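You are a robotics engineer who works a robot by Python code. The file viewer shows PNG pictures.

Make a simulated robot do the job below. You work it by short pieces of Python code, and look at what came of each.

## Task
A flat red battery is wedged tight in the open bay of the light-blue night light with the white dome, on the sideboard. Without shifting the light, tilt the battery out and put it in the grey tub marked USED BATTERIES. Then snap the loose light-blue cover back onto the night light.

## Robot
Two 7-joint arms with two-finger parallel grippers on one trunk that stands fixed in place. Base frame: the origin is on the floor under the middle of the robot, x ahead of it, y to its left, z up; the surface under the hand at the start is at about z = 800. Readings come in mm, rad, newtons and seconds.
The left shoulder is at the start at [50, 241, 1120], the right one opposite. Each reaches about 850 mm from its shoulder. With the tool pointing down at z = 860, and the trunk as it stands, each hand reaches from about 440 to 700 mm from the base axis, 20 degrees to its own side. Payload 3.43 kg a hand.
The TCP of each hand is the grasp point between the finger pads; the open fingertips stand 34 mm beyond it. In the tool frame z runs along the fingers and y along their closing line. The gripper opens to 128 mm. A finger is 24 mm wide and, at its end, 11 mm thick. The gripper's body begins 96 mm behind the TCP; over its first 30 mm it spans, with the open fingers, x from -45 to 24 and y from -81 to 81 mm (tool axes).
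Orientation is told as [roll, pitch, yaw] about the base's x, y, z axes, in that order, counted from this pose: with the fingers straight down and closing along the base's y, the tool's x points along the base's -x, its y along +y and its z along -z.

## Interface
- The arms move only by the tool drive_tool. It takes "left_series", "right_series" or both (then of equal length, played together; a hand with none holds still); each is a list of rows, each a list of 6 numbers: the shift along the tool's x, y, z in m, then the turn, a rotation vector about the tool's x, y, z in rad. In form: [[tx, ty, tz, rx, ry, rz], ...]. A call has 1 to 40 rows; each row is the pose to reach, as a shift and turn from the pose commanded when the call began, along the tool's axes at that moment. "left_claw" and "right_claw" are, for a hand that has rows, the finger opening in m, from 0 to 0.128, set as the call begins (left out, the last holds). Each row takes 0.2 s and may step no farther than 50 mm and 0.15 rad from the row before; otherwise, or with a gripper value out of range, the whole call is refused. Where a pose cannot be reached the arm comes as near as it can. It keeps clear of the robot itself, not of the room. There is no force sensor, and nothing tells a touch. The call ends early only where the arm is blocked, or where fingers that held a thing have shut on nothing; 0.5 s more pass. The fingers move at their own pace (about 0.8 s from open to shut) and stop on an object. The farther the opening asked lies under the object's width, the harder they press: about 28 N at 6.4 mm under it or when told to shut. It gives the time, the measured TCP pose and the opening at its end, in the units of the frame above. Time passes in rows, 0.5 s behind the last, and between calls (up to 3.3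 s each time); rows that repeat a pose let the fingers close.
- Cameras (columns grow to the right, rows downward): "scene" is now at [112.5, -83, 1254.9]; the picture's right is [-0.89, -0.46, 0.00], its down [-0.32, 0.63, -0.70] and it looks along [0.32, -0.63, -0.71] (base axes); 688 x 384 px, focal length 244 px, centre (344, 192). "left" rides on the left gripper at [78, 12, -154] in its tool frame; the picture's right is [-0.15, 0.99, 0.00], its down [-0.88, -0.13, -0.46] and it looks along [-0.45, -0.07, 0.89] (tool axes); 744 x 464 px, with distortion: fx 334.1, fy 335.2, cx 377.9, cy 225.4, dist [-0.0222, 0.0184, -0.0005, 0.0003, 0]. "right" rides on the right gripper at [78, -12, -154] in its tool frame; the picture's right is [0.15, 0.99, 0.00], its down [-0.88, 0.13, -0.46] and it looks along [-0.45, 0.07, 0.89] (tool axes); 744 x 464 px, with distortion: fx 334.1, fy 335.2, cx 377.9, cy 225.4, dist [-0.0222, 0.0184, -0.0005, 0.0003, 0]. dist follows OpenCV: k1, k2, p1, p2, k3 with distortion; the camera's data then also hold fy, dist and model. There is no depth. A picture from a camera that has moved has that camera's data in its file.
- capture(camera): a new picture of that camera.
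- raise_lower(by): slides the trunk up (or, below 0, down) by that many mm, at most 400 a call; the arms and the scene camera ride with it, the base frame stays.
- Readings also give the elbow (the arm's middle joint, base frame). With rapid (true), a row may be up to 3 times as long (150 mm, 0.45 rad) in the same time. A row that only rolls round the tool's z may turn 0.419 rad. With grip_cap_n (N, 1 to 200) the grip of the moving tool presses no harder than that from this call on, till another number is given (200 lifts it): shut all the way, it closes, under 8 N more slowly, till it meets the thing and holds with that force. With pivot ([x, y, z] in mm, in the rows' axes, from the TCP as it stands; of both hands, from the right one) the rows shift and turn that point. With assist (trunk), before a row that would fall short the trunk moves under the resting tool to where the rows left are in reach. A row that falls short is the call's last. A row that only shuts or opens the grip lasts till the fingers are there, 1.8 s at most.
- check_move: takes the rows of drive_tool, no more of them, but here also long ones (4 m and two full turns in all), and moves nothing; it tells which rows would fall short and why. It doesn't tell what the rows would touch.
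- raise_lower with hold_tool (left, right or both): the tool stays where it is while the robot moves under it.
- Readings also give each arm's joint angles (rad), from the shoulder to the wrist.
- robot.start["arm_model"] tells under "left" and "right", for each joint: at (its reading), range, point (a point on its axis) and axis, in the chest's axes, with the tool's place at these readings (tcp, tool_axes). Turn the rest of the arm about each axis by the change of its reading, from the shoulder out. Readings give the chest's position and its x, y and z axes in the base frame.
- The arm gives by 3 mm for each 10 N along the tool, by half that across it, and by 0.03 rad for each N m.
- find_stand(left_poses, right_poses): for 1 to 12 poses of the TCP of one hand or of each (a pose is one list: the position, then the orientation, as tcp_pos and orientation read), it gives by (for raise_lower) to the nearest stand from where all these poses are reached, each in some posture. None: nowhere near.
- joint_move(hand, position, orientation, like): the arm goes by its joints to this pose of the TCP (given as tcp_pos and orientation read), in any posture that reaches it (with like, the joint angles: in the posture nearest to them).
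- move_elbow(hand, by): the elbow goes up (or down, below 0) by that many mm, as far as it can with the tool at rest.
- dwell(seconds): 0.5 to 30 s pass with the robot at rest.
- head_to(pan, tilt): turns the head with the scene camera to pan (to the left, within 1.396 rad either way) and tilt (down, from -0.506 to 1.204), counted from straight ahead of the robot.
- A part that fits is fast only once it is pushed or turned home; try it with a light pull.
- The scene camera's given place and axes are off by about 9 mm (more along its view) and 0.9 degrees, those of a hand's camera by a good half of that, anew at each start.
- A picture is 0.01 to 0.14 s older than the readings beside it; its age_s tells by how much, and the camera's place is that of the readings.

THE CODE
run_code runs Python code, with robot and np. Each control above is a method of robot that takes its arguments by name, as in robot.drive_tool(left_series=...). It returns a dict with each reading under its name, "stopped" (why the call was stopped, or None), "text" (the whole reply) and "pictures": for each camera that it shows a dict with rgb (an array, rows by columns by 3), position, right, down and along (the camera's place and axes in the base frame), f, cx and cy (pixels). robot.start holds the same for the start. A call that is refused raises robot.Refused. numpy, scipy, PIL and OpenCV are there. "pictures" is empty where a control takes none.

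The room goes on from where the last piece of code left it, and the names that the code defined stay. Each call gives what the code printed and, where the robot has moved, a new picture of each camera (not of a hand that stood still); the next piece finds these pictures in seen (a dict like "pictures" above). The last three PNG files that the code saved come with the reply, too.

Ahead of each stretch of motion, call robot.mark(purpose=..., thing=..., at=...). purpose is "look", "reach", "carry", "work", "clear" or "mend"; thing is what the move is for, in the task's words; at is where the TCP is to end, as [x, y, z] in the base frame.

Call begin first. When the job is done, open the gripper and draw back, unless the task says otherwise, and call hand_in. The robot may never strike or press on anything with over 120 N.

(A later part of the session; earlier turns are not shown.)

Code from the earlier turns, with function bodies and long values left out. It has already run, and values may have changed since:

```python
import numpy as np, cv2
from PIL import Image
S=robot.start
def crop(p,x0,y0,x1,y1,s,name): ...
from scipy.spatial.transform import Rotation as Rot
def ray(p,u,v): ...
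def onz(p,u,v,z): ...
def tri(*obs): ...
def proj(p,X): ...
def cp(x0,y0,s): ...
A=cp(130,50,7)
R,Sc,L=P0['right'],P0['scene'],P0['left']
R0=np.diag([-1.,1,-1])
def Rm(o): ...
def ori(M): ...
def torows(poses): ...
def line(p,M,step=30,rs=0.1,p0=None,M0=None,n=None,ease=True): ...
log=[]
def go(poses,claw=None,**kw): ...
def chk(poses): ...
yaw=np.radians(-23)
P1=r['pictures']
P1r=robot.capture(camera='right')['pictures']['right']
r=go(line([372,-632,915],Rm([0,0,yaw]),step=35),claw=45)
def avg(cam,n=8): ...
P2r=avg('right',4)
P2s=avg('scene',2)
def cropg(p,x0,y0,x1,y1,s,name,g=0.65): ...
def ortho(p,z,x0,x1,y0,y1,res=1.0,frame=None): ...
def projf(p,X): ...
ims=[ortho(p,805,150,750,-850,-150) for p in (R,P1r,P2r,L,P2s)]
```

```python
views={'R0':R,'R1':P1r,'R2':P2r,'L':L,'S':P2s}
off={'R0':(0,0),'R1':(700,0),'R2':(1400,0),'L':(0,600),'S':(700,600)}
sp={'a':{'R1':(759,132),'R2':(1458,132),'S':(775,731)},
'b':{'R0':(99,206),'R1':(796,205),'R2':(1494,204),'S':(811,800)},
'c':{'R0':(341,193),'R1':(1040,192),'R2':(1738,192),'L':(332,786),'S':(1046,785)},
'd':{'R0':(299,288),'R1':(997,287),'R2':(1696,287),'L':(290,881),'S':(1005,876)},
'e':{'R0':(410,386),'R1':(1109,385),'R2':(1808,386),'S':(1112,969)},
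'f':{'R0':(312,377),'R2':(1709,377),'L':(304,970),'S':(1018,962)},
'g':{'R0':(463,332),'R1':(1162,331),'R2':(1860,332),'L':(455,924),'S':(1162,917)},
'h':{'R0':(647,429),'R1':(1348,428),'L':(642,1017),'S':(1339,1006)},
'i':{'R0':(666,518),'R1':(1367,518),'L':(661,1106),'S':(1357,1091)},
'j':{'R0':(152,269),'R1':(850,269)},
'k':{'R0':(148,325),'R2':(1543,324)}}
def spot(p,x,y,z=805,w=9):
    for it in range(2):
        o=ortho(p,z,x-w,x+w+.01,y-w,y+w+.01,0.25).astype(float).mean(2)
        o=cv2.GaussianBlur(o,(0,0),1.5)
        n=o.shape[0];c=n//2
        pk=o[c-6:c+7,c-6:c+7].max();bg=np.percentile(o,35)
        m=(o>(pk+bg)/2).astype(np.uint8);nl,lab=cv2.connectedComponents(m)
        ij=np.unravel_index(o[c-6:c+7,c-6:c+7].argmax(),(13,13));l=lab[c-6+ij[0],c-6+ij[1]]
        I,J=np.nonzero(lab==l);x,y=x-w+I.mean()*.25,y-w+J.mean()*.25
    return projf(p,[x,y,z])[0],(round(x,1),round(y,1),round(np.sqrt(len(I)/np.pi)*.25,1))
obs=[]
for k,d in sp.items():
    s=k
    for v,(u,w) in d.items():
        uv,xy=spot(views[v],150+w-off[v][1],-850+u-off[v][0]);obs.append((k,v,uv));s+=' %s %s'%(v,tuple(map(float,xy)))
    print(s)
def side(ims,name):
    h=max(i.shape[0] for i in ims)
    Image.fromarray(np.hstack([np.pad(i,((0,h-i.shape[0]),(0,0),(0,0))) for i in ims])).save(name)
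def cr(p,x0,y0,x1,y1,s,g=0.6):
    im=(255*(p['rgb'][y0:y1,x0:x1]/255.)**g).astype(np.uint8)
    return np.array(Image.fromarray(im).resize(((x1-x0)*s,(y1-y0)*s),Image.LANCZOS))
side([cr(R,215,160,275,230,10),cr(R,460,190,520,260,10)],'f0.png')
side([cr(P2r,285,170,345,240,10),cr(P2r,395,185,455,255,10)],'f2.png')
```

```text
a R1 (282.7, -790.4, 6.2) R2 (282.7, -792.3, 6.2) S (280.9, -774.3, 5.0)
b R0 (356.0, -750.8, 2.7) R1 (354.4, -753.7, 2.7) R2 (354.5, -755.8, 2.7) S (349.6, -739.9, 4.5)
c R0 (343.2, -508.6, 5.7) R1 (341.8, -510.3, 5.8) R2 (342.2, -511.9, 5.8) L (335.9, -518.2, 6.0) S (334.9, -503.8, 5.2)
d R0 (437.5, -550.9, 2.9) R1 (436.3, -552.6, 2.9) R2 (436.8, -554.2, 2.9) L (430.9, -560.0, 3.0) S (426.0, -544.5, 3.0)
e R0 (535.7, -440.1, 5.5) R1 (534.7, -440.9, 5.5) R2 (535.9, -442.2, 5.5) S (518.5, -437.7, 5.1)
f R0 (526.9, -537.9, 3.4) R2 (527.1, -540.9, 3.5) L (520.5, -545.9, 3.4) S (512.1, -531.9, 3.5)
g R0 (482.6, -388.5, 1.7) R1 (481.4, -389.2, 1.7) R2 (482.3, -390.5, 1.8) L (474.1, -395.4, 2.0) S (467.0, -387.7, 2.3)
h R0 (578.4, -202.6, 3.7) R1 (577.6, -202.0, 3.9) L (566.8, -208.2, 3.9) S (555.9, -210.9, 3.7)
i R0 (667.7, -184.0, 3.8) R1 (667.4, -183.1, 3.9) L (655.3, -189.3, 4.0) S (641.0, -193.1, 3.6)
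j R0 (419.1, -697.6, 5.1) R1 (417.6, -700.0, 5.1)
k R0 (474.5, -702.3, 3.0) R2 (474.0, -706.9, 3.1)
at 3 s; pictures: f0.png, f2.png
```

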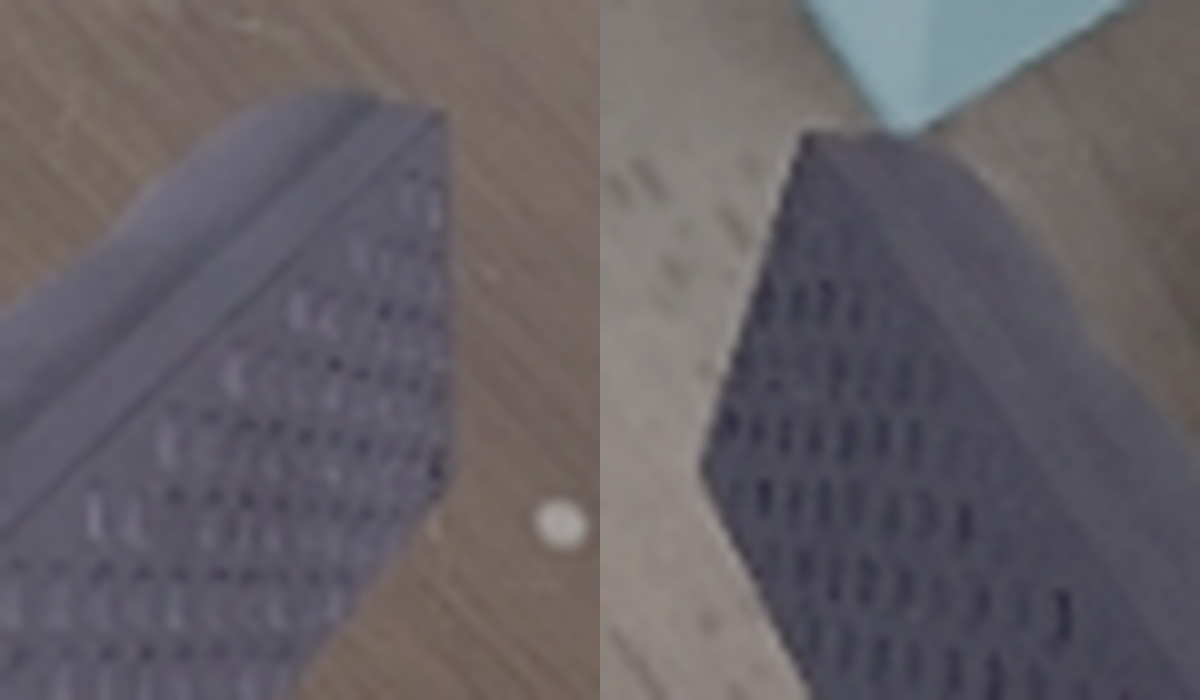

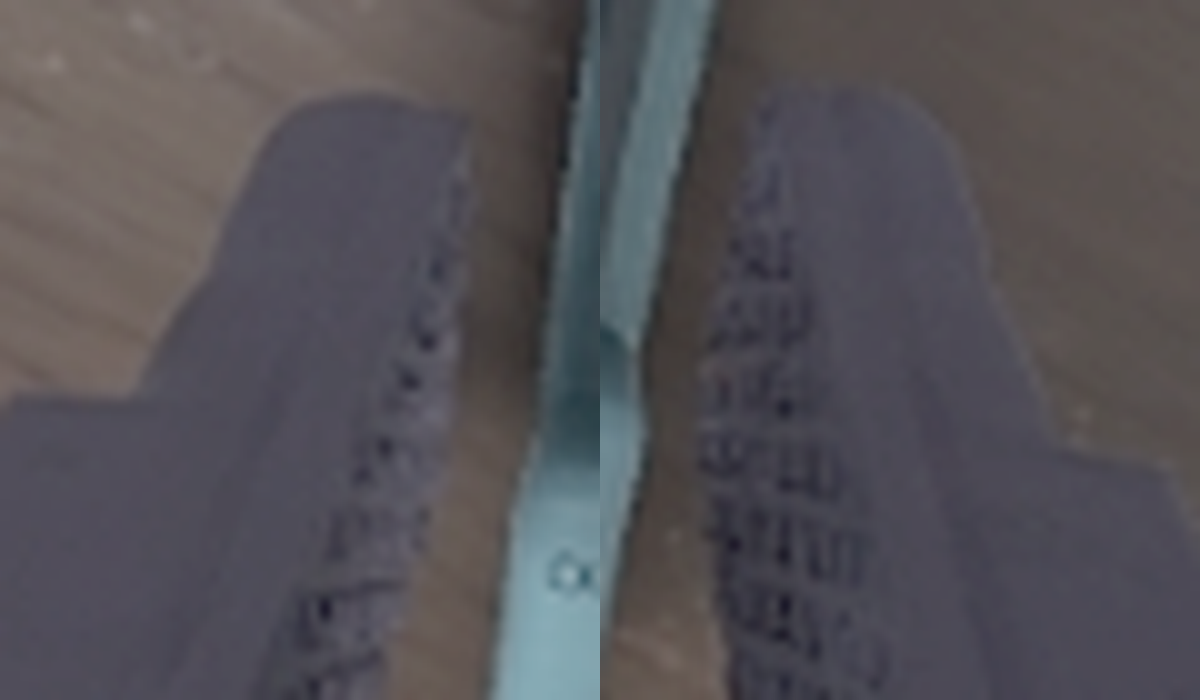

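```python
from scipy.optimize import least_squares
def camR(p):
    M=np.stack([p['right'],p['down'],p['along']],1);U,_,V=np.linalg.svd(M);return U@V
reads={'R0':S,'R1':log[0],'R2':log[1]}
for k,r in reads.items():
    T=Rm(r['right_orientation']);p=views[k]
    print(T.T@(p['position']-np.array(r['right_tcp_pos'])),Rot.from_matrix(T.T@camR(p)).as_rotvec())
mp=np.array([78,-12,-154.]);mR=Rot.from_matrix([Rm(r['right_orientation']).T@camR(views[k]) for k,r in reads.items()]).mean().as_matrix()
print(mR)
def mk(p,pos,M):
    q=dict(p);q['position']=pos;q['right'],q['down'],q['along']=M[:,0],M[:,1],M[:,2];return q
def adj(p,e):
    M=camR(p);return mk(p,p['position']+M@e[:3],M@Rot.from_rotvec(e[3:]).as_matrix())
toolcam=mk(R,mp,mR)
print(projf(toolcam,[[11,-64,34],[-11,-64,34],[11,64,34],[-11,64,34],[11,-22.5,34],[11,22.5,34]]))
fo=np.array([cp(215,160,10)(447,110),cp(215,160,10)(449,485),cp(460,190,10)(203,128),cp(460,190,10)(97,468),cp(285,170,10)(472,113),cp(395,185,10)(160,92)])
print(fo)
for r in log: print(r['text'])
```

```text
[  77.9543  -10.3458 -154.2325] [-0.391  -0.3388  1.3938]
[  76.6851  -10.605  -154.351 ] [-0.3889 -0.3393  1.3941]
[  75.8853  -12.5495 -154.0752] [-0.3913 -0.3386  1.3972]
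[[ 0.1461 -0.8796 -0.4527]
 [ 0.9893  0.1305  0.0657]
 [ 0.0013 -0.4574  0.8893]]
[[273.2145 167.0873]
 [273.0359 201.6358]
 [486.0025 197.0773]
 [475.9247 228.8812]
 [344.0974 177.0162]
 [419.0097 187.5754]]
[[259.25 170.55]
 [259.45 208.05]
 [479.85 202.35]
 [469.25 236.35]
 [331.75 180.85]
 [410.55 193.75]]
t: 2.1
left_tcp_pos: [365.4, -73.2, 1129.0]
left_orientation: [-0.001, -0.001, -0.001]
left_width: 128.0
left_joint angles: [2.142, -0.026, -1.456, 1.312, -1.031, 1.791, -1.707]
left_elbow: [308.9, 216.3, 1289.7]
right_tcp_pos: [370.4, -580.3, 990.0]
right_orientation: [0.003, 0.005, -0.323]
right_width: 60.2
right_joint angles: [-0.059, 1.82, 0.117, 1.47, -1.325, 1.651, -2.889]
right_elbow: [75.1, -539.8, 1198.0]
right joints allow a turn about the tool's z of: [6.283, 0.0]
trunk travel left (down, up): [-291.0, 110.0]
chest position: [-0.4, 0.3, 1119.4]
chest axes: [[1.0, 0.0, -0.0001], [0.0, 1.0, -0.0002], [0.0001, 0.0002, 1.0]]
head pan, tilt: [-1.098, 0.789]
t: 3.4
left_tcp_pos: [365.3, -73.3, 1129.1]
left_orientation: [-0.001, -0.001, -0.001]
left_width: 128.0
left_joint angles: [2.142, -0.026, -1.456, 1.312, -1.031, 1.791, -1.707]
left_elbow: [308.9, 216.3, 1289.7]
right_tcp_pos: [371.9, -631.9, 915.1]
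right_orientation: [-0.004, 0.001, -0.4]
right_width: 45.1
right_joint angles: [-0.265, 1.77, 0.115, 1.314, -1.347, 1.475, -2.971]
right_elbow: [84.6, -545.2, 1179.7]
right joints allow a turn about the tool's z of: [6.283, 0.0]
trunk travel left (down, up): [-291.0, 110.0]
chest position: [-0.5, 0.2, 1119.5]
chest axes: [[1.0, 0.0, 0.0], [0.0, 1.0, 0.0], [0.0, 0.0, 1.0]]
head pan, tilt: [-1.098, 0.789]
at 3 s; pictures: none, as the robot has not moved
```

```python
keys=list(sp.keys())
def rcam(v,mode):
    if mode=='cam': return views[v]
    r=reads[v];T=Rm(r['right_orientation']);return mk(views[v],np.array(r['right_tcp_pos'])+T@mp,T@mR)
def fit(mode,sp_=0.5,sr_=0.002,verbose=True):
    rv=[v for v in views if v[0]=='R']
    x0=np.concatenate([np.zeros(18),[800,11.5,0.6],np.zeros(6*len(rv)),np.ravel([onz(views[[o for o in obs if o[0]==k][0][1]],*[o for o in obs if o[0]==k][0][2],805)[:2] for k in keys])])
    def cams(x):
        c={v:adj(adj(rcam(v,mode),x[21+6*i:27+6*i]),x[:6]) for i,v in enumerate(rv)}
        c['L']=adj(L,x[6:12]);c['S']=adj(P2s,x[12:18]);return c
    def res(x):
        c=cams(x);P=x[21+6*len(rv):].reshape(-1,2);out=[]
        for k,v,uv in obs:
            if (k,v) in [('b','S')]: continue
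            out+=list((projf(c[v],[*P[keys.index(k)],x[18]])[0]-uv)/0.2)
        hw,g=x[19],x[20]
        out+=list((projf(adj(toolcam,x[:6]),[[hw,-64-g,34],[-hw,-64-g,34],[hw,64+g,34],[-hw,64+g,34],[hw,-22.5-g,34],[hw,22.5+g,34]])-fo).ravel()/0.6)
        out+=list(x[:3]/3)+list(x[3:6]/.006)+list(x[6:9]/3)+list(x[9:12]/.006)+list(x[12:15]/6)+list(x[15:18]/.011)
        e=x[21:21+6*len(rv)].reshape(-1,6);out+=list(e[:,:3].ravel()/sp_)+list(e[:,3:].ravel()/sr_)
        return np.array(out)
    s=least_squares(res,x0,x_scale='jac');sd=np.sqrt(np.diag(np.linalg.inv(s.jac.T@s.jac)))
    if verbose:
        print(mode,'cost',2*s.cost,'n',len(s.fun)-len(x0));print('R',s.x[:6],sd[:6]);print('L',s.x[6:12]);print('S',s.x[12:18]);print('z,hw,g',s.x[18:21],sd[18:21]);print(s.x[21:21+6*len(rv)].reshape(-1,6))
    return s,cams(s.x)
s1,c1=fit('cam');s2,c2=fit('tcp')
print(s1.fun.round(1))
```

```text
cam cost 50.55641720682776 n 69
R [ 6.4536 -2.9718  3.5207  0.0043 -0.0015 -0.0065] [0.3945 0.54   1.2021 0.0025 0.0018 0.0019]
L [ 4.5365  0.9617  5.0239 -0.0016  0.0078  0.0052]
S [ -3.5813  -3.59   -23.3231  -0.0064   0.0004  -0.0003]
z,hw,g [801.4887  11.6333   0.9421] [1.651  0.1814 0.338 ]
[[-0.3831 -0.0981  0.0574  0.0005 -0.0017 -0.0006]
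 [-0.3053  0.0486  0.1486 -0.0011 -0.0009 -0.0003]
 [ 0.448  -0.1424 -0.2843  0.0015  0.0012 -0.0011]]
tcp cost 44.37826056426582 n 69
R [ 6.3634 -2.6865  3.6013  0.0056 -0.0011 -0.0052] [0.3948 0.5406 1.2011 0.0025 0.0018 0.0019]
L [ 2.2775  0.5763  5.5991 -0.0009  0.0068  0.0066]
S [ -2.3377  -4.8642 -21.4063  -0.0071   0.0009   0.0004]
z,hw,g [803.13    11.6202   0.9267] [1.6499 0.1812 0.3378]
[[-0.219  -0.2938 -0.0334  0.0013  0.0001 -0.0009]
 [ 0.2781  0.1608  0.2521 -0.0005 -0.0012 -0.0012]
 [-0.1323  0.0258 -0.2752 -0.0001  0.0002  0.001 ]]
[ 0.3  0.2 -0.2 -0.1  0.5 -0.1  0.  -0.2 -0.1 -0.1  0.1  0.2 -0.6  0.5
  0.  -0.2  0.3 -0.  -0.  -0.4 -0.3 -0.5 -0.2  0.1 -0.1 -0.1  0.3  0.1
 -0.3  0.1  0.1  0.2  0.1 -0.1 -0.1  0.1 -0.1 -0.2 -0.5  0.2  0.   0.1
 -0.1 -0.   0.1  0.2  0.6  0.6 -0.2 -0.3 -0.2 -0.1 -0.1 -0.2  1.   0.2
  0.3 -0.8  0.1 -0.3  0.  -0.1 -0.3  0.3 -0.5 -0.   0.1  0.3  0.   0.2
 -0.4 -0.3 -0.   0.3  0.2 -0.2 -0.1  0.2  0.1 -0.1 -0.1  0.1  0.2  0.2
  0.3 -0.8 -0.4  0.9 -0.5  0.8 -0.2  0.6  1.2 -1.5  2.2 -1.   1.2  0.7
 -0.2 -1.1  1.5  0.3  1.7 -0.3  1.3  0.9 -0.6 -0.6 -3.9 -0.6  0.  -0.
 -0.8 -0.2  0.1 -0.6  0.1  0.3  0.9 -0.3 -0.6  0.3 -0.9 -0.3 -0.5 -0.4
 -0.2  0.7  0.6 -0.5]
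at 3 s; pictures: none, as the robot has not moved
```

```python
c=c2
D=cp(325,112,9);E=cp(295,110,10);F=cp(315,105,13)
pts={'plus mark':dict(R2=D(410,353),R1=E(246,322),R0=A(413,243)),
'wall L top end':dict(R2=D(307,146),R1=E(178,137),R0=A(403,133)),
'wall R top end':dict(R2=D(745,220),R1=E(552,233),R0=A(610,252)),
'wall R top end2':dict(R2=D(602,930),R1=E(420,845),R0=A(487,568)),
'ON':dict(R2=D(587,1107),R0=A(435,647)),
'OFF':dict(R2=D(183,1040),R0=A(237,533)),
'switch':dict(R2=D(310,1100),R0=A(285,578),S=F(352,487)),
'corner L':dict(R2=D(232,60),R1=E(118,58),R0=A(390,85),S=F(642,685)),
'corner R':dict(R2=D(835,158),R1=E(640,188),R0=A(675,250),S=F(480,785)),
}
for k,d in pts.items(): print(k,tri(*[(c[v],*uv) for v,uv in d.items()]),tri(*[(c1[v],*uv) for v,uv in d.items()])[0])
def Rz(a): return Rot.from_euler('z',a).as_matrix()
LF=(np.array([375,-632,0.]),Rz(yaw))
def grid(im,x0,y0,res,step=10,g=0.65):
    im=(255*(im/255.)**g).astype(np.uint8).copy();ov=im.copy()
    for x in np.arange(np.ceil(x0/step)*step,x0+im.shape[0]*res,step):
        i=int(round((x-x0)/res));cv2.line(ov,(0,i),(im.shape[1],i),(255,255,0),1)
    for y in np.arange(np.ceil(y0/step)*step,y0+im.shape[1]*res,step):
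        j=int(round((y-y0)/res));cv2.line(ov,(j,0),(j,im.shape[0]),(255,255,0),1)
    im=cv2.addWeighted(im,.7,ov,.3,0)
    for x in np.arange(np.ceil(x0/step)*step,x0+im.shape[0]*res,step): cv2.putText(im,'%d'%x,(2,int((x-x0)/res)-2),0,.4,(255,255,0))
    for y in np.arange(np.ceil(y0/step)*step,y0+im.shape[1]*res,step): cv2.putText(im,'%d'%y,(int((y-y0)/res)+2,12),0,.4,(255,255,0))
    return im
side([grid(ortho(c[v],815,-40,65,-35,35,.125,LF),-40,-35,.125) for v in ('R2','R0','S')],'o.png')
```

```text
plus mark (array([ 354.1701, -628.4335,  823.4251]), [0.1, 0.1, 0.1]) [ 356.1316 -629.0072  821.5541]
wall L top end (array([ 337.7624, -632.7307,  814.7371]), [0.2, 0.3, 0.1]) [ 339.6302 -633.3726  812.7487]
wall R top end (array([ 352.656 , -599.5616,  812.4187]), [0.1, 0.4, 0.5]) [ 354.5739 -599.9267  810.5181]
wall R top end2 (array([ 411.9406, -625.8586,  813.4035]), [0.5, 0.3, 0.6]) [ 414.2543 -626.3274  811.7065]
ON (array([ 424.2787, -630.4384,  824.9481]), [0.2, 0.2]) [ 426.6396 -630.958   823.3219]
OFF (array([ 408.4061, -663.8353,  825.778 ]), [0.2, 0.2]) [ 410.7169 -664.6019  824.13  ]
switch (array([ 414.5141, -653.4037,  830.4338]), [0.0, 0.4, 0.4]) [ 416.8336 -654.0664  828.8853]
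corner L (array([ 330.2363, -637.3639,  810.0685]), [0.2, 0.2, 0.9, 1.1]) [ 332.038  -637.955   808.4099]
corner R (array([ 350.7528, -591.0505,  805.9505]), [0.3, 0.7, 0.5, 1.3]) [ 352.6206 -591.3308  804.2822]
at 3 s; pictures: o.png
```

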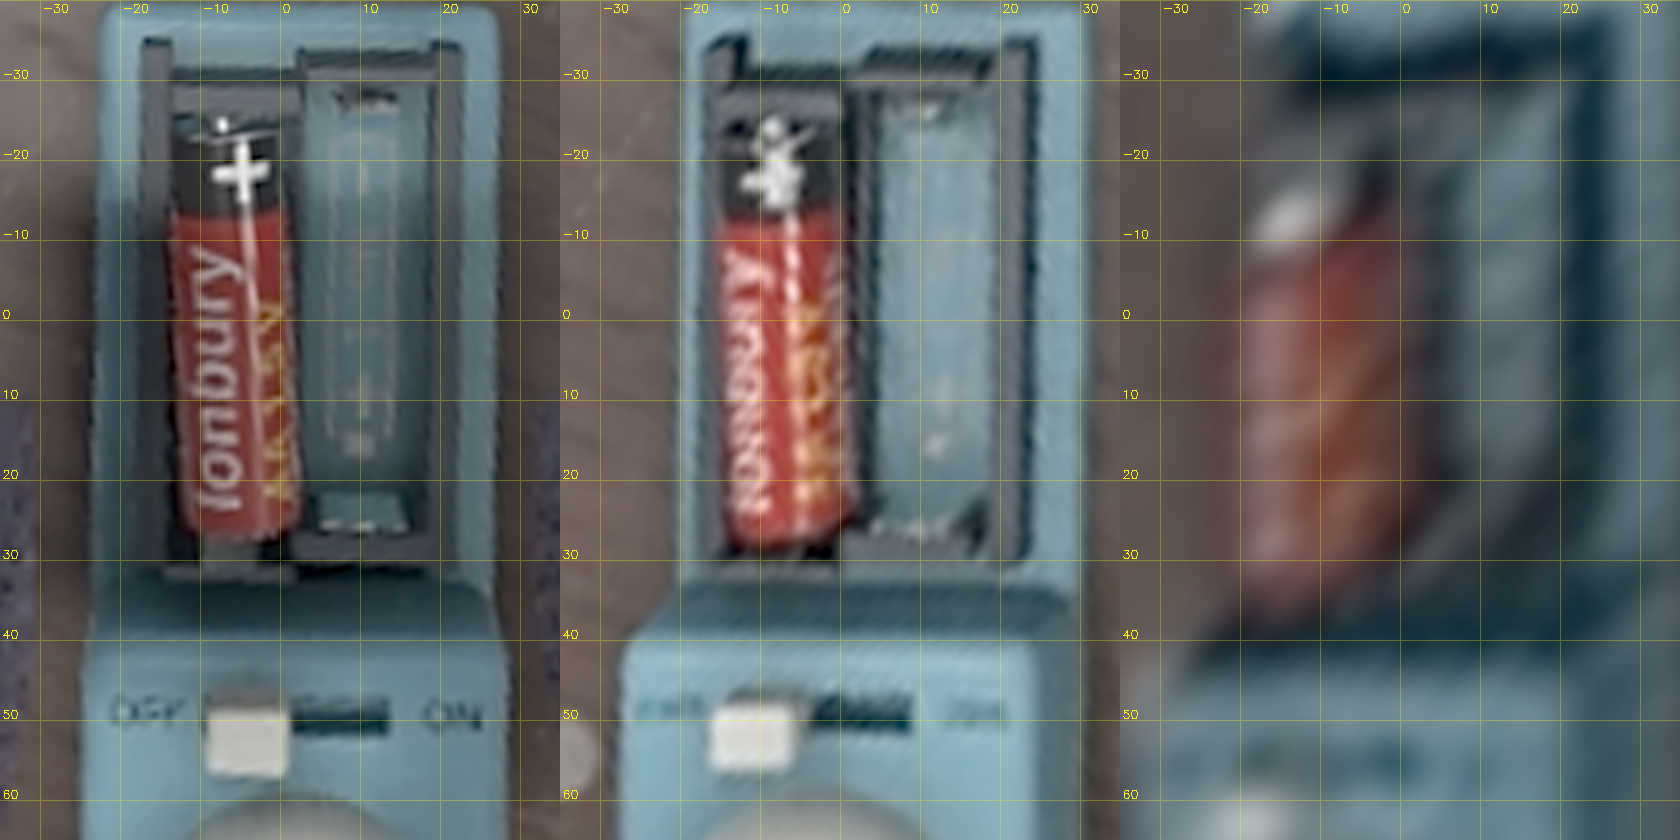

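```python
e=[onz(c['R0'],0,32,803),onz(c['R0'],150,165,803),onz(c['R0'],280,292,803),onz(c['R2'],0,135,803),onz(c['R2'],250,246,803),onz(c['R2'],415,326,803)]
e=np.array(e);print(e)
d=np.linalg.svd(e-e.mean(0))[2][0];nw=np.array([d[1],-d[0],0]);nw*=np.sign(nw[0]);dw=e.mean(0)@nw
def W(x,y,z): return LF[0]+LF[1]@np.array([x,y,z])
print(nw,dw,e@nw-dw,'battery to edge',dw-W(10,-5.5,816)@nw)
byaw=np.radians(-22)
G=W(10,-5.5,848.5);piv=W(24,-5,812)
def tilt(G,M,piv,a):
    Q=Rot.from_rotvec(Rz(byaw)@[0,a,0]).as_matrix();return (piv+Q@(G-piv),Q@M)
MG=Rm([0,0,byaw])
chk([(G+[0,0,25],MG),(G,MG)]+[tilt(G,MG,piv,np.radians(a)) for a in (3,6,9,12,15,18,21)])
for a in (0,10,15,20):
    p,M=tilt(G,MG,piv,np.radians(a));print(a,[round(dw-(p+M@q)@nw) for q in ([0,0,-236],[0,0,-290],[-45,-81,-126])])
cropg(P2s,300,0,420,140,7,'a.png')
T=Rm(log[1]['right_orientation']);tp=np.array(log[1]['right_tcp_pos'])
print((projf(c['S'],[tp+T@q for q in ([0,0,-236],[0,0,-290],[-45,0,-236],[0,0,-96],[0,28,34],[0,-28,34])])-[300,0]+.5)*7)
```

```text
[[ 335.054  -849.8314  803.    ]
 [ 473.3096 -703.8972  803.    ]
 [ 669.1188 -517.0451  803.    ]
 [ 276.6914 -906.5589  803.    ]
 [ 416.2185 -759.0666  803.    ]
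 [ 546.6124 -632.0875  803.    ]]
[ 0.7067 -0.7076  0.    ] 835.156232178033 [ 2.9145 -2.6423  3.5201  1.8099 -3.9508 -1.6514] battery to edge 111.65176361325223
right hand would fall short: row 4, 5, 6, 7, 8, 9 (row 4: joint 1, 7 at its end (1 is at the shoulder); short by 4.0 mm and 0.07 rad; another posture of the arm reaches the last pose; with assist the robot looks for a place from which the rows are in reach)
0 [112, 112, 39]
10 [68, 59, 13]
15 [46, 33, 1]
20 [25, 8, -11]
[[377.9319 179.8036]
 [382.6334 -47.6807]
 [284.2437 154.4749]
 [368.4712 637.5601]
 [310.7324 971.8152]
 [411.6279 923.9662]]
at 3 s; pictures: scene, a.png
```

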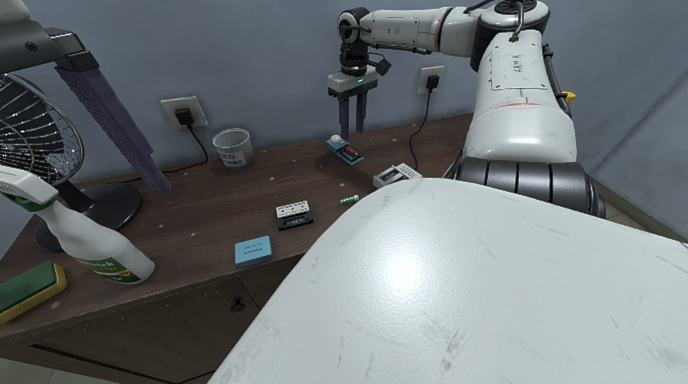

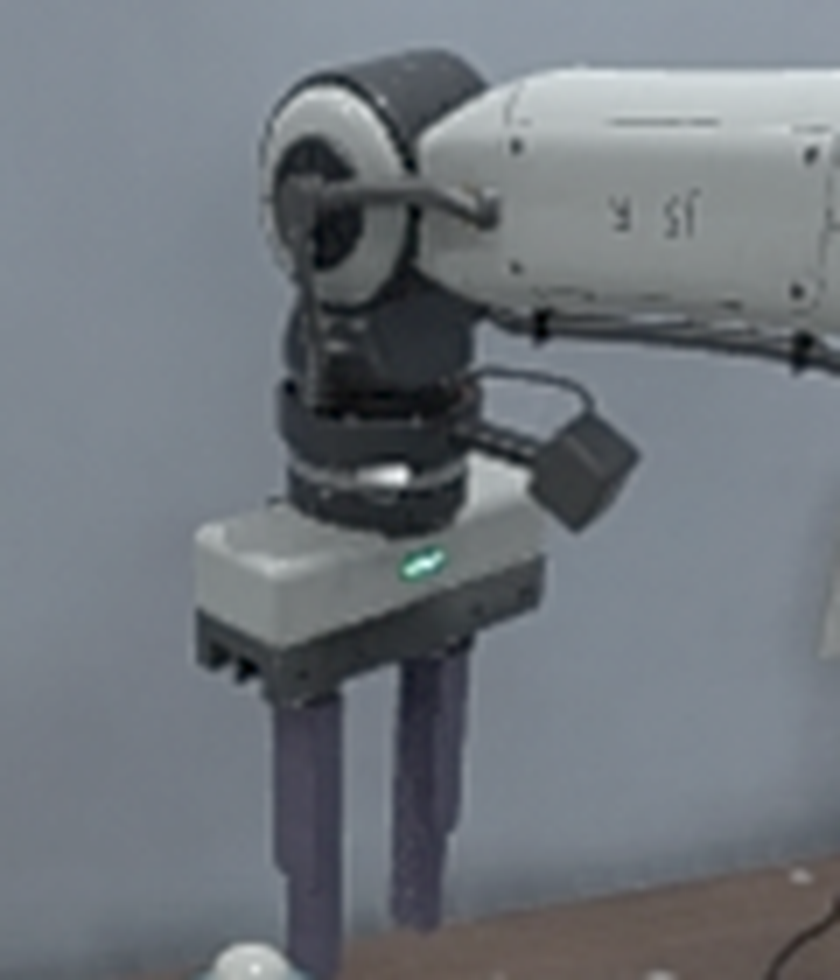

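```python
am=S['arm_model']['right'];q0=np.array(am['at']);rng=np.array(am['range']);AP=np.array(am['point']);AX=np.array(am['axis']);AX/=np.linalg.norm(AX,axis=1)[:,None]
TA=np.array(am['tool_axes']).T
def fk(q,ch=np.array([-0.5,0.2,1119.4])):
    Q=np.eye(3);t=np.zeros(3);el=None
    for i in range(7):
        Ri=Rot.from_rotvec(AX[i]*(q[i]-q0[i])).as_matrix()
        if i==3: el=Q@AP[3]+t+ch
        t=t+Q@(AP[i]-Ri@AP[i]);Q=Q@Ri
    return Q@np.array(am['tcp'])+t+ch,Q@TA,el
for r in [S]+log: 
    p,M,el=fk(r['right_joint angles']);print(p,ori(M),r['right_tcp_pos'],r['right_orientation'])
def ik(p,M,qi,elz=None,dz=0):
    ch=np.array([-0.5,0.2,1119.4+dz])
    def f(q):
        a,B,el=fk(q,ch)
        return np.concatenate([a-p,300*Rot.from_matrix(B@M.T).as_rotvec(),[0 if elz is None else .05*(el[2]-dz-elz)],.01*(q-qi)])
    s=least_squares(f,qi);return s.x,np.linalg.norm(s.fun[:6])
qn=np.array(log[-1]['right_joint angles'])
for elz in (1080,1130,1180,1230):
    print('elbow z',elz)
    for a in (-15,-10,-5,0,5,10):
        q,er=ik(*tilt(G,MG,piv,np.radians(a)),qn,elz);print(a,q.round(2),round(er,1),fk(q)[2].round())
```

```text
[ 369.1683 -397.1337 1109.4696] [-0.0002 -0.0009  0.0014] [370.3, -397.9, 1109.3] [0.001, 0.001, 0.0]
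[ 370.3675 -580.027   989.1934] [ 0.003   0.002  -0.3215] [370.4, -580.3, 990.0] [0.003, 0.005, -0.323]
[ 371.2864 -631.9666  914.5204] [-0.0026  0.0021 -0.4005] [371.9, -631.9, 915.1] [-0.004, 0.001, -0.4]
elbow z 1080
-15 [-0.86  1.38  0.85  1.56 -1.76  1.3  -2.91] 0.0 [  24. -548. 1080.]
-10 [-0.51  1.42  0.53  1.46 -1.74  1.4  -2.94] 0.0 [  47. -549. 1080.]
-5 [ 0.05  1.44  0.    1.35 -1.72  1.5  -2.97] 0.0 [  71. -548. 1080.]
0 [-2.55  1.73  2.62  1.23 -1.72  1.6  -3.02] 0.0 [  97. -545. 1080.]
5 [-2.21  1.8   2.3   1.09 -1.73  1.68 -3.07] 0.0 [ 124. -540. 1080.]
10 [-2.03  1.88  2.14  0.93 -1.76  1.77 -3.13] 0.0 [ 154. -531. 1080.]
elbow z 1130
-15 [-1.92  1.43  1.72  1.56 -1.59  1.12 -2.89] 0.0 [  29. -551. 1130.]
-10 [ 0.9   1.64 -1.09  1.46 -1.54  1.22 -2.93] 0.0 [  51. -551. 1130.]
-5 [-0.37  1.62  0.19  1.35 -1.5   1.32 -2.97] 0.0 [  75. -550. 1130.]
0 [-1.14  1.68  0.95  1.23 -1.46  1.41 -3.01] 0.0 [ 100. -547. 1130.]
5 [-1.33  1.77  1.12  1.09 -1.43  1.5  -3.06] 0.0 [ 127. -542. 1130.]
10 [-1.4   1.87  1.15  0.93 -1.37  1.57 -3.13] 0.0 [ 158. -532. 1130.]
elbow z 1180
-15 [ 0.32  1.8  -0.72  1.56 -1.39  0.93 -2.9 ] 0.0 [  45. -546. 1180.]
-10 [ 0.02  1.79 -0.42  1.46 -1.32  1.03 -2.95] 0.0 [  67. -545. 1180.]
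-5 [-0.31  1.81 -0.1   1.35 -1.25  1.13 -3.01] 0.0 [  90. -543. 1180.]
0 [-0.61  1.85  0.16  1.23 -1.18  1.22 -3.06] 0.0 [ 116. -538. 1180.]
5 [-0.84  1.92  0.32  1.09 -1.08  1.3  -3.13] 0.0 [ 145. -530. 1180.]
10 [-1.    2.03  0.35  0.93 -0.93  1.37 -3.22] 0.0 [ 180. -516. 1180.]
elbow z 1230
-15 [-0.09  1.98 -0.56  1.56 -1.11  0.72 -3.  ] 0.0 [  76. -530. 1230.]
-10 [-0.26  1.99 -0.41  1.46 -1.02  0.83 -3.06] 0.0 [  97. -527. 1230.]
-5 [-0.44  2.02 -0.27  1.35 -0.91  0.93 -3.13] 0.0 [ 123. -522. 1230.]
0 [-0.62  2.09 -0.18  1.23 -0.77  1.02 -3.22] 0.0 [ 152. -512. 1230.]
5 [-0.8   2.2  -0.2   1.09 -0.53  1.09 -3.35] 0.0 [ 192. -494. 1230.]
10 [-1.02  2.38 -0.4   0.93 -0.08  1.19 -3.56] 0.0 [ 247. -460. 1219.]
at 3 s; pictures: none, as the robot has not moved
```

```python
def pose(tip,a,roll=0,y=None):
    # tip: fingertip centre; a: top of the hand toward the dome (+); roll: top of the hand toward the light's +y
    y=byaw if y is None else y
    M=Rz(y)@Rot.from_euler('x',-np.radians(roll)).as_matrix()@Rot.from_euler('y',np.radians(a)).as_matrix()@R0
    return (np.array(tip,float)-34*M[:,2],M)
for dz in (-150,-40,0,100):
  for roll in (0,5,10):
    s=''
    for a in (-15,-10,-5,0,5,10):
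        best=-9
        for elz in (1040,1080,1120,1160,1200):
            q,er=ik(*pose(W(10,-5.5,815),a,roll),qn,elz,dz)
            if er<.5: best=max(best,q[6])
        s+=' %.2f'%best
    print(dz,roll,s)
side([grid(ortho(c[v],814,-40,40,-25,30,.1,LF),-40,-25,.1,g=.45) for v in ('R2','R1','R0')],'o.png')
```

```text
-150 0  -2.92 -2.95 -2.99 -3.03 -3.09 -3.16
-150 5  -2.87 -2.90 -2.93 -2.98 -3.03 -3.09
-150 10  -2.81 -2.84 -2.88 -2.92 -2.97 -3.03
-40 0  -2.90 -2.93 -2.96 -3.01 -3.05 -3.12
-40 5  -2.81 -2.85 -2.89 -2.93 -2.98 -3.04
-40 10  -2.71 -2.76 -2.81 -2.85 -2.90 -2.96
0 0  -2.89 -2.93 -2.96 -3.01 -3.06 -3.13
0 5  -2.78 -2.83 -2.88 -2.92 -2.97 -3.04
0 10  -2.67 -2.73 -2.79 -2.84 -2.89 -2.95
100 0  -2.88 -2.94 -2.99 -3.04 -3.11 -3.19
100 5  -2.72 -2.80 -2.87 -2.93 -3.00 -3.08
100 10  -2.53 -2.66 -2.75 -2.82 -2.90 -2.97
at 3 s; pictures: o.png
```

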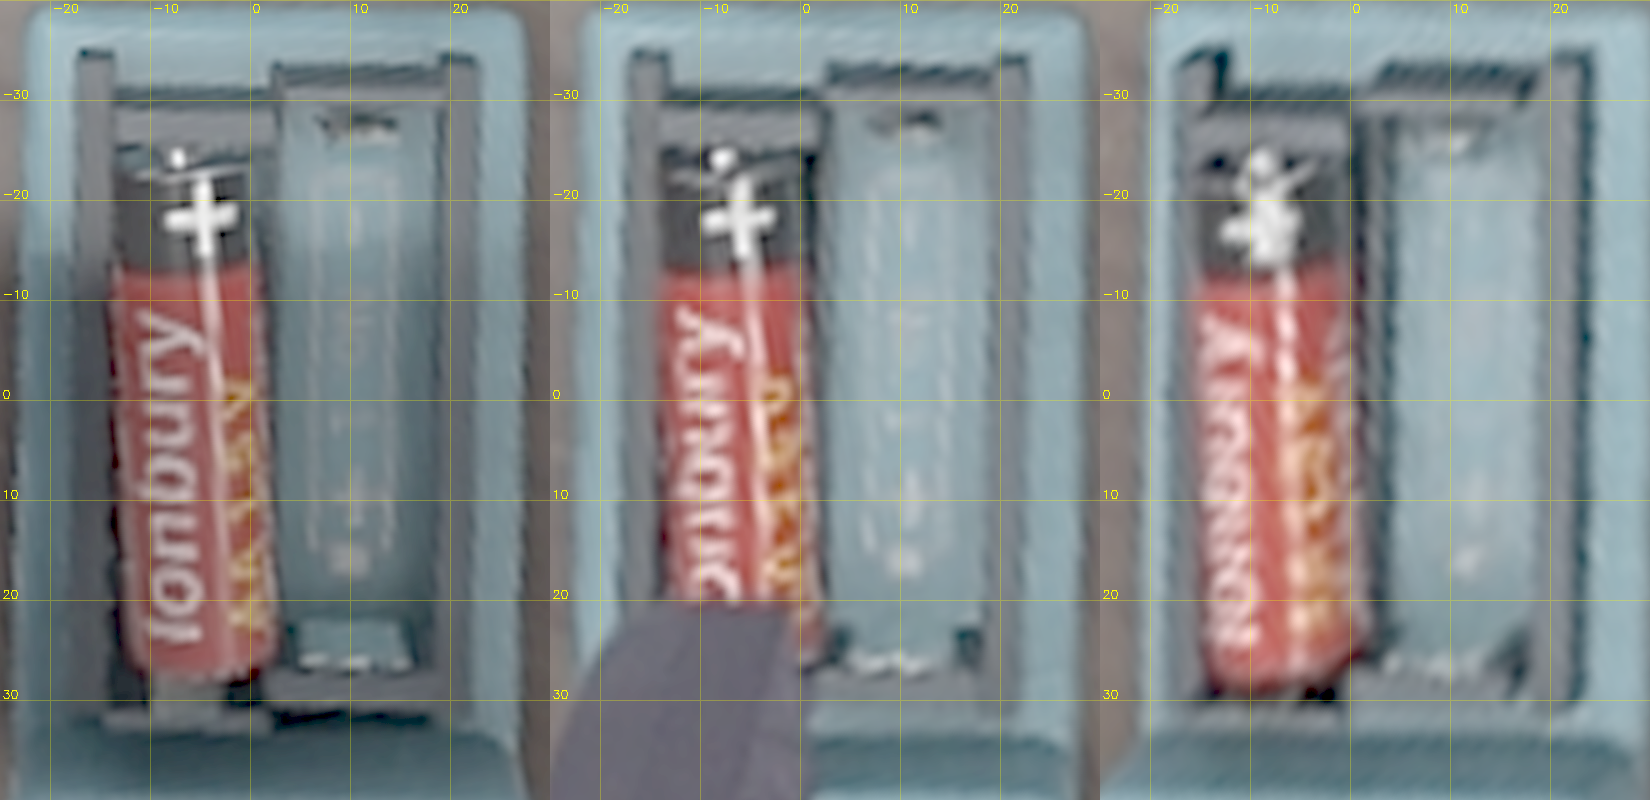

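```python
byaw=np.radians(-21.2)
for ro in (4,6):
    pre=pose(W(8,-5.6,829),-8,ro);g=pose(W(9,-5.6,816),-8,ro)
    chk(line(*pre,step=25)+[g]+[tilt(*g,piv,np.radians(a)) for a in (2,4,6,8,10,12,14,16,18,20)])
    print(len(line(*pre,step=25)))
    for a in (12,16,20):
        p,M=tilt(*g,piv,np.radians(a));print(a,[round(dw-(p+M@q)@nw) for q in ([0,0,-236],[-45,-81,-126])])
```

```text
right hand would fall short: row 13, 14, 15 (row 13: joint 7 at its end (1 is at the shoulder); short by 3.0 mm and 0.07 rad; another posture of the arm reaches the last pose; with assist the robot looks for a place from which the rows are in reach)
4
12 [102, 31]
16 [84, 21]
20 [67, 10]
right hand would fall short: row 14, 15 (row 14: joint 7 at its end (1 is at the shoulder); short by 3.0 mm and 0.07 rad; another posture of the arm reaches the last pose; with assist the robot looks for a place from which the rows are in reach)
4
12 [106, 33]
16 [88, 22]
20 [71, 12]
at 3 s; pictures: scene
```

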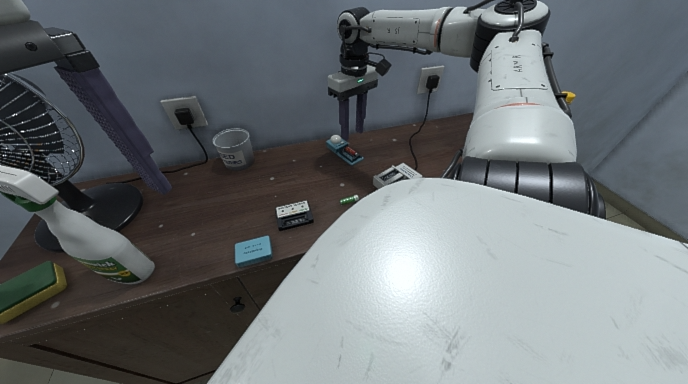

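```python
pre=pose(W(7,-5.2,830),-9,5)
robot.mark(purpose="reach",thing="red battery",at=[float(v) for v in pre[0]])
r=go(line(*pre,step=20),claw=26)
views['R3']=avg('right',4);reads['R3']=r;S3=avg('scene',4)
print(r['right_joint angles'])
cropg(views['R3'],315,110,435,260,8,'a.png',.55)
cropg(S3,315,115,385,175,13,'b.png')
```

```text
stopped None t 4.6 pos [374.9, -635.9, 863.9] ori [-0.085, -0.158, -0.355] w 26.2 | cmd [ 375.5113 -634.8696  863.4536] [-0.0883 -0.1565 -0.3562]
[0.112, 1.763, -0.401, 1.522, -1.489, 1.168, -2.862]
at 5 s; pictures: scene, right, a.png, b.png
```

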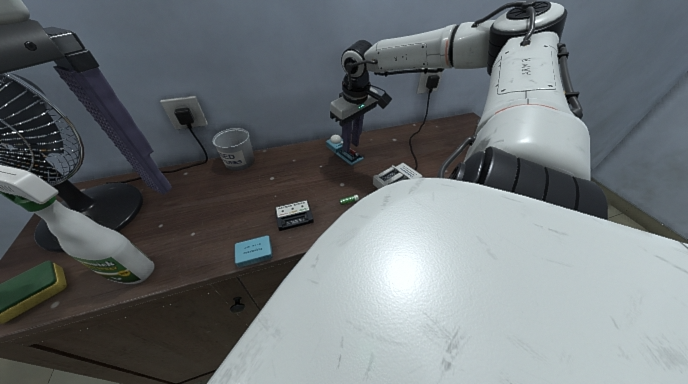

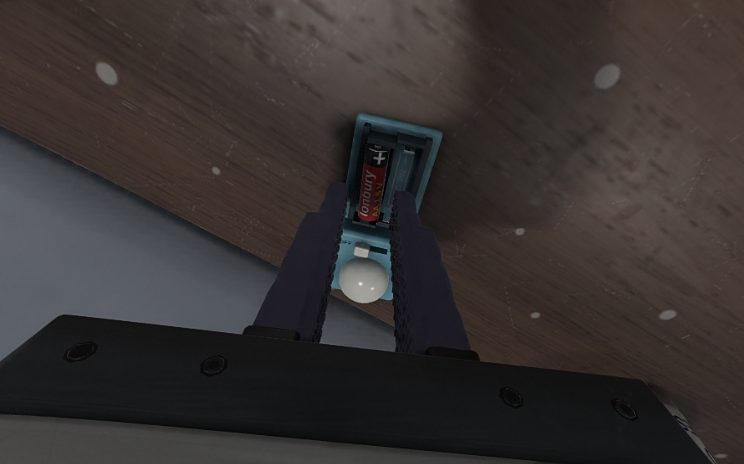

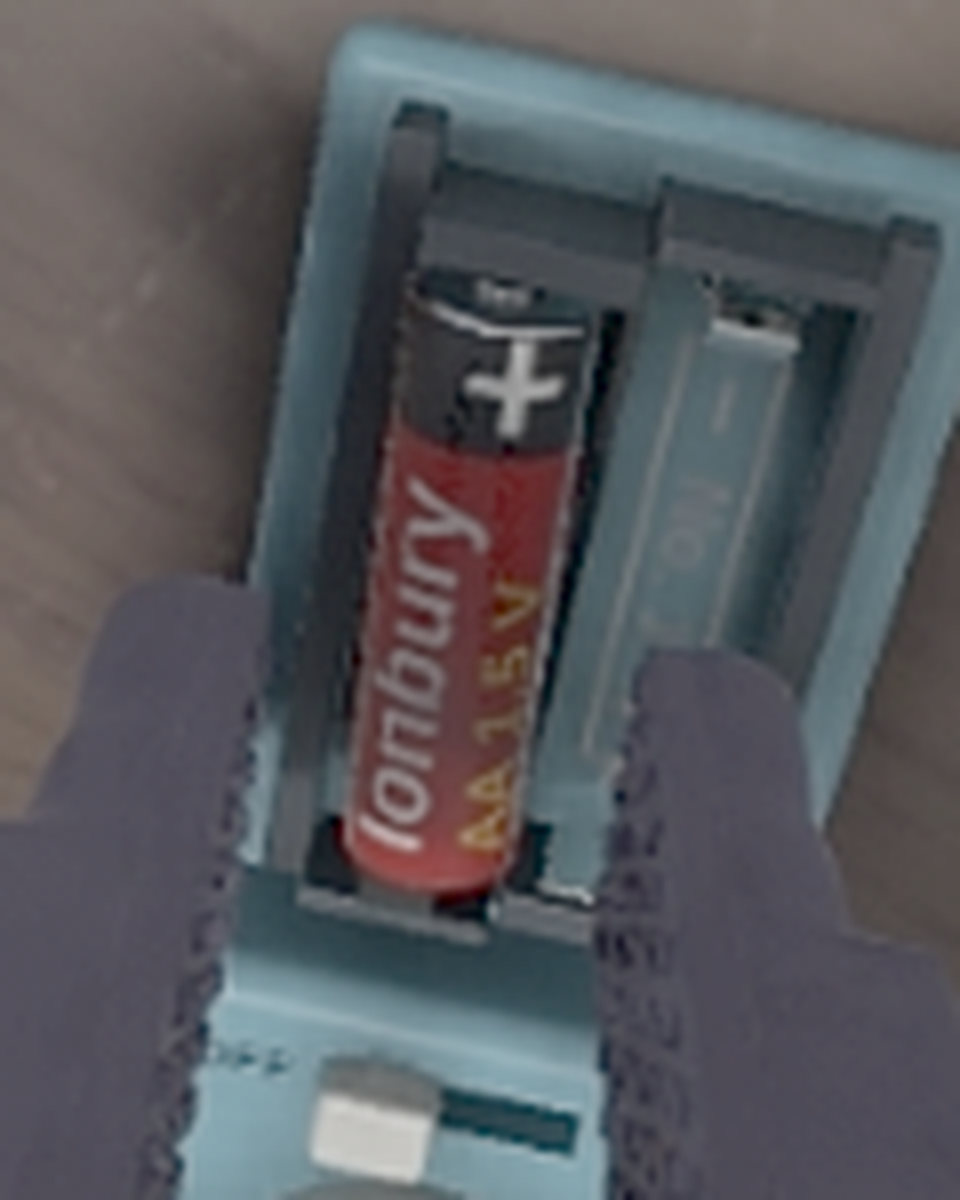

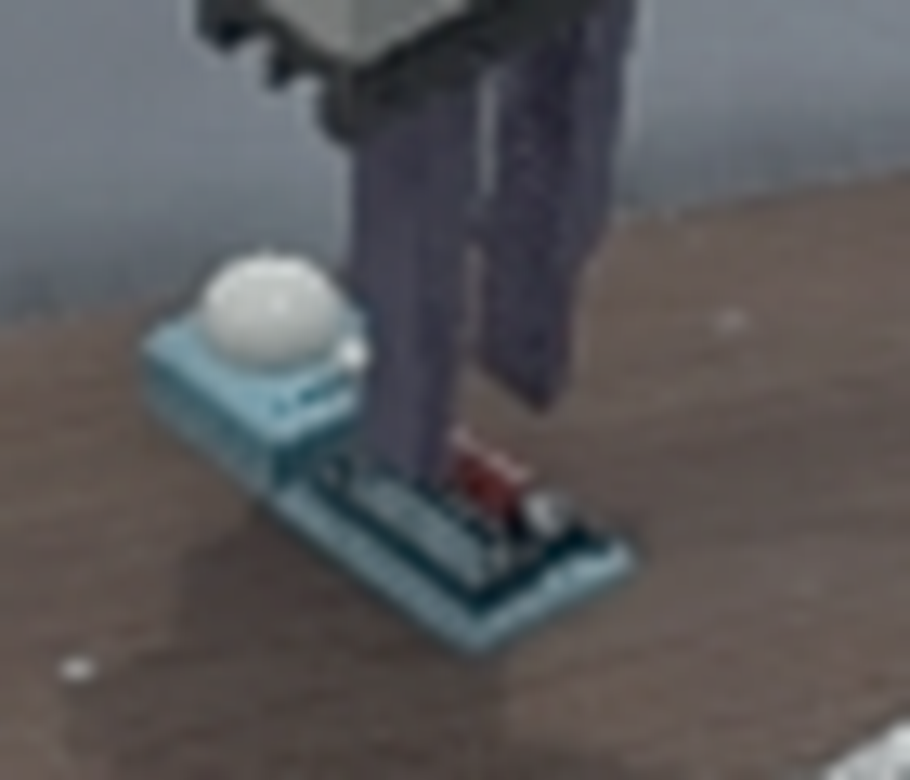

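```python
def addview(v,ks,s=None):
    s=s2 if s is None else s
    cam=adj(rcam(v,'tcp'),s.x[:6]);P=s.x[-2*len(keys):].reshape(-1,2)
    for k in ks:
        uv,xy=spot(cam,*P[keys.index(k)],z=s.x[18]);obs.append((k,v,uv));print(k,P[keys.index(k)].round(1),[float(t) for t in xy])
addview('R3','abcdef')
s1,c1=fit('cam');s2,c2=fit('tcp');c=c2
H=cp(315,110,8)
pts['plus mark']['R3']=H(515,388)
pts['switch']['R3']=H(371,1140)
pts['wall L out corner']=dict(R3=H(393,122),R2=D(286,143),R1=E(160,133))
pts['wall R out corner']=dict(R3=H(940,252),R2=D(767,222),R1=E(568,238))
pts['minus sign floor']=dict(R3=H(723,405),R2=D(586,390),R1=E(416,378))
pts['slot end']=dict(R3=H(578,1135),R2=D(501,1095),R1=E(318,985),R0=A(395,620))
pts['I']=dict(R3=H(388,832),R2=D(315,800),R0=A(335,440))
for k,d in pts.items():
    X,e=tri(*[(c[v],*uv) for v,uv in d.items()]);print(k,LF[1].T@(X-LF[0]),e)
print(projf(adj(toolcam,s2.x[:6]),[[11.6,-14,34],[11.6,14,34]]),H(270,590),H(645,650))
side([grid(ortho(c[v],814,-40,40,-25,30,.1,LF),-40,-25,.1,g=.45) for v in ('R3','R2','R0')],'o.png')
```

```text
a [ 281.  -784.1] [280.6, -784.2, 6.1]
b [ 352.  -747.2] [351.1, -747.5, 2.7]
c [ 338.4 -505.9] [337.8, -507.1, 5.6]
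d [ 431.9 -547.3] [430.9, -548.8, 2.9]
e [ 528.3 -436.8] [527.1, -438.5, 5.4]
f [ 520.4 -533.8] [519.0, -535.3, 3.5]
cam cost 57.3251722486616 n 81
R [ 6.4814 -3.1998  4.0756  0.0033 -0.0017 -0.0061] [0.3783 0.4632 1.1453 0.0021 0.0017 0.0018]
L [ 5.3968  0.7682  5.2828 -0.0021  0.0079  0.0059]
S [ -3.8648  -2.7476 -23.6965  -0.0067   0.0006   0.0002]
z,hw,g [800.115   11.602    0.7983] [1.3753 0.1795 0.3251]
[[-0.2504 -0.125  -0.0042  0.0011 -0.0016 -0.0002]
 [-0.3062 -0.099   0.2836 -0.0004 -0.0009  0.0001]
 [ 0.4011 -0.3073 -0.0216  0.0024  0.001  -0.0007]
 [-0.1324  0.4262 -0.2536 -0.0026 -0.0002 -0.001 ]]
tcp cost 51.62408813537587 n 81
R [ 6.4932 -2.6615  3.5337  0.0057 -0.0017 -0.0055] [0.3797 0.4659 1.1489 0.0021 0.0017 0.0018]
L [ 3.0407  0.2074  5.6626 -0.0013  0.0065  0.0066]
S [ -2.5624  -3.9871 -21.9851  -0.0066   0.0014   0.0005]
z,hw,g [802.1422  11.6194   0.9444] [1.3788 0.1798 0.3263]
[[-0.1276 -0.2891 -0.0417  0.0014  0.0002 -0.0007]
 [-0.0021  0.0761  0.3055 -0.0006 -0.0013 -0.0012]
 [-0.5549 -0.0368 -0.0313  0.      0.      0.001 ]
 [ 0.5565  0.2605 -0.2936 -0.0005  0.     -0.0005]]
plus mark [-20.2724  -5.421  822.4467] [0.2, 0.0, 0.1, 0.1]
wall L top end [-33.7779 -15.7528 813.9035] [0.2, 0.3, 0.1]
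wall R top end [-33.0268  20.6919 811.5832] [0.1, 0.4, 0.5]
wall R top end2 [ 31.9808  19.6356 812.5745] [0.5, 0.3, 0.6]
ON [ 45.1487  20.2486 824.1575] [0.2, 0.2]
OFF [ 43.5866 -16.7856 824.9958] [0.2, 0.2]
switch [ 45.1871  -4.805  829.5631] [0.0, 0.4, 0.4, 0.1]
corner L [-38.888  -22.9967 809.1271] [0.2, 0.2, 0.9, 1.1]
corner R [-38.0995  27.7943 805.0117] [0.3, 0.7, 0.4, 1.3]
wall L out corner [-33.062  -17.9408 810.4848] [0.3, 0.1, 0.2]
wall R out corner [-32.8981  22.3913 812.113 ] [0.1, 0.2, 0.2]
minus sign floor [-14.9132  10.1831 805.9798] [0.2, 0.5, 0.6]
slot end [ 44.7657  12.2572 824.0063] [0.1, 0.2, 0.2, 0.2]
I [ 20.3032  -8.2409 820.8096] [0.4, 0.2, 0.2]
[[347.7994 183.5894]
 [395.3589 190.4999]] (348.3125, 183.3125) (395.1875, 190.8125)
at 5 s; pictures: o.png
```

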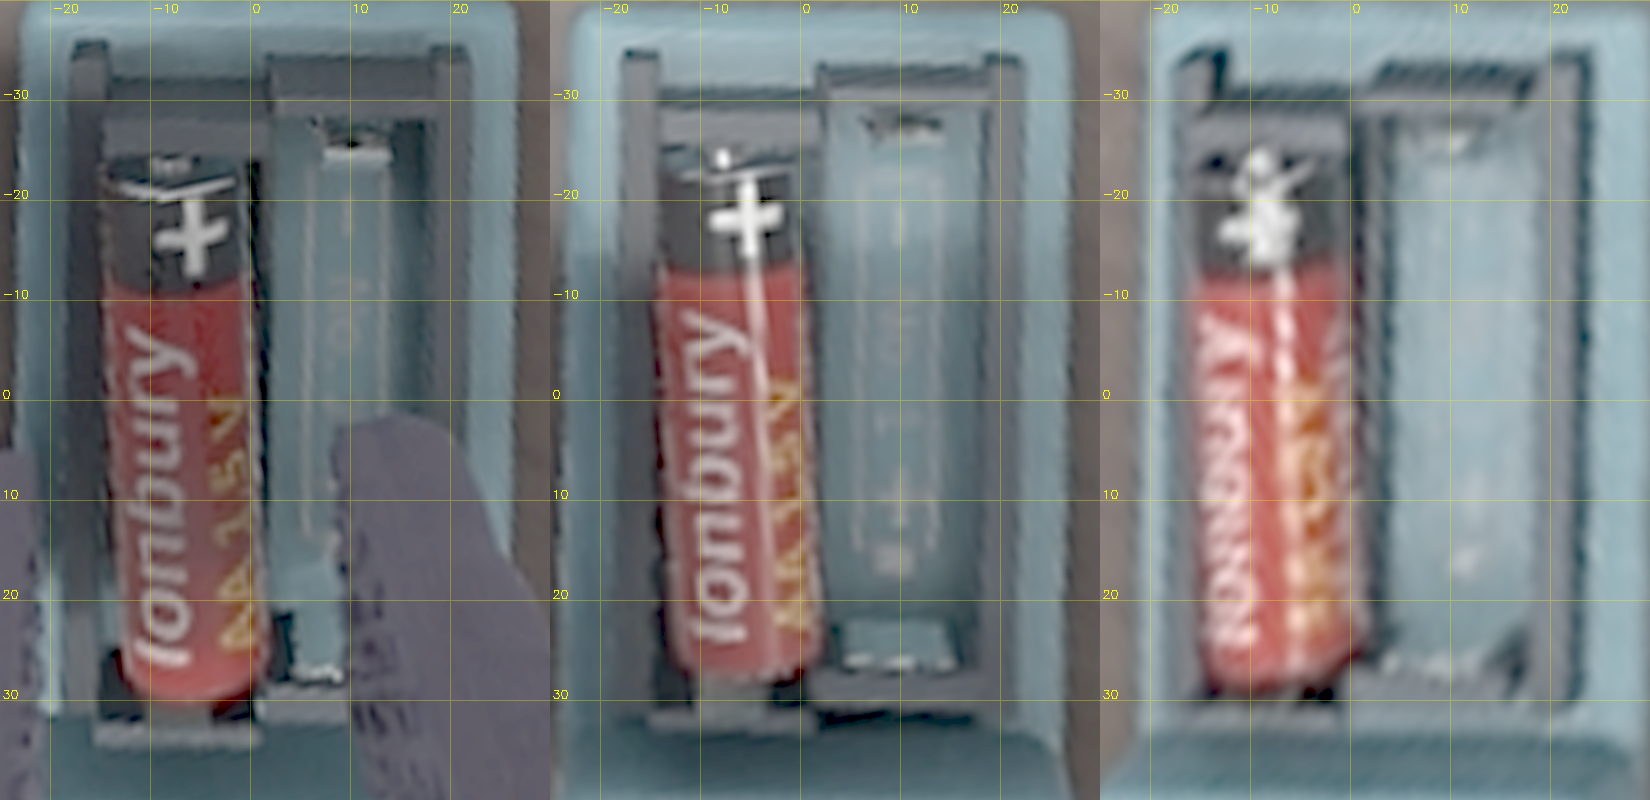

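```python
byaw=np.radians(-20.9)
g=pose(W(7,-5.9,813.6),-8,4)
robot.mark(purpose="reach",thing="red battery",at=[float(v) for v in g[0]])
r=go(line(*g,n=6),claw=19.5)
SP=s2.x[-2*len(keys):].reshape(-1,2);ZT=s2.x[18];TC=adj(toolcam,s2.x[:6]);TCR=camR(TC)
def locate(p,r,ks='abcdef'):
    # camera pose from the spots; gives camera and the tool pose that follows from it
    T=Rm(r['right_orientation']);cam=mk(p,np.array(r['right_tcp_pos'])+T@TC['position'],T@TCR)
    X=np.array([[*SP[keys.index(k)],ZT] for k in ks]);uv=np.array([spot(cam,*x[:2],z=ZT)[0] for x in X])
    s=least_squares(lambda e:np.concatenate([(projf(adj(cam,e),X)-uv).ravel()/.15,e[:3]/1.5,e[3:]/.003]),np.zeros(6),x_scale='jac')
    cam=adj(cam,s.x);M=camR(cam)@TCR.T;tcp=cam['position']-M@TC['position']
    print('fit',round(2*s.cost,1),'tip in LF',LF[1].T@(tcp+34*M[:,2]-LF[0]),'read',LF[1].T@(np.array(r['right_tcp_pos'])+34*T[:,2]-LF[0]))
    return cam,tcp,M
p4=avg('right',4);cam4,_,_=locate(p4,r)
side([grid(ortho(v,812,-45,45,-30,35,.1,LF),-45,-30,.1,g=.45) for v in (c['R3'],cam4)],'o.png')
```

```text
stopped None t 6.1 pos [375.3, -636.5, 846.7] ori [-0.067, -0.137, -0.357] w 19.2 | cmd [ 375.5555 -636.2839  847.1871] [-0.0705 -0.1393 -0.355 ]
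fit 1.9 tip in LF [  6.838   -6.4268 814.2446] read [  6.764   -6.0933 813.0941]
at 6 s; pictures: scene, right, o.png
```

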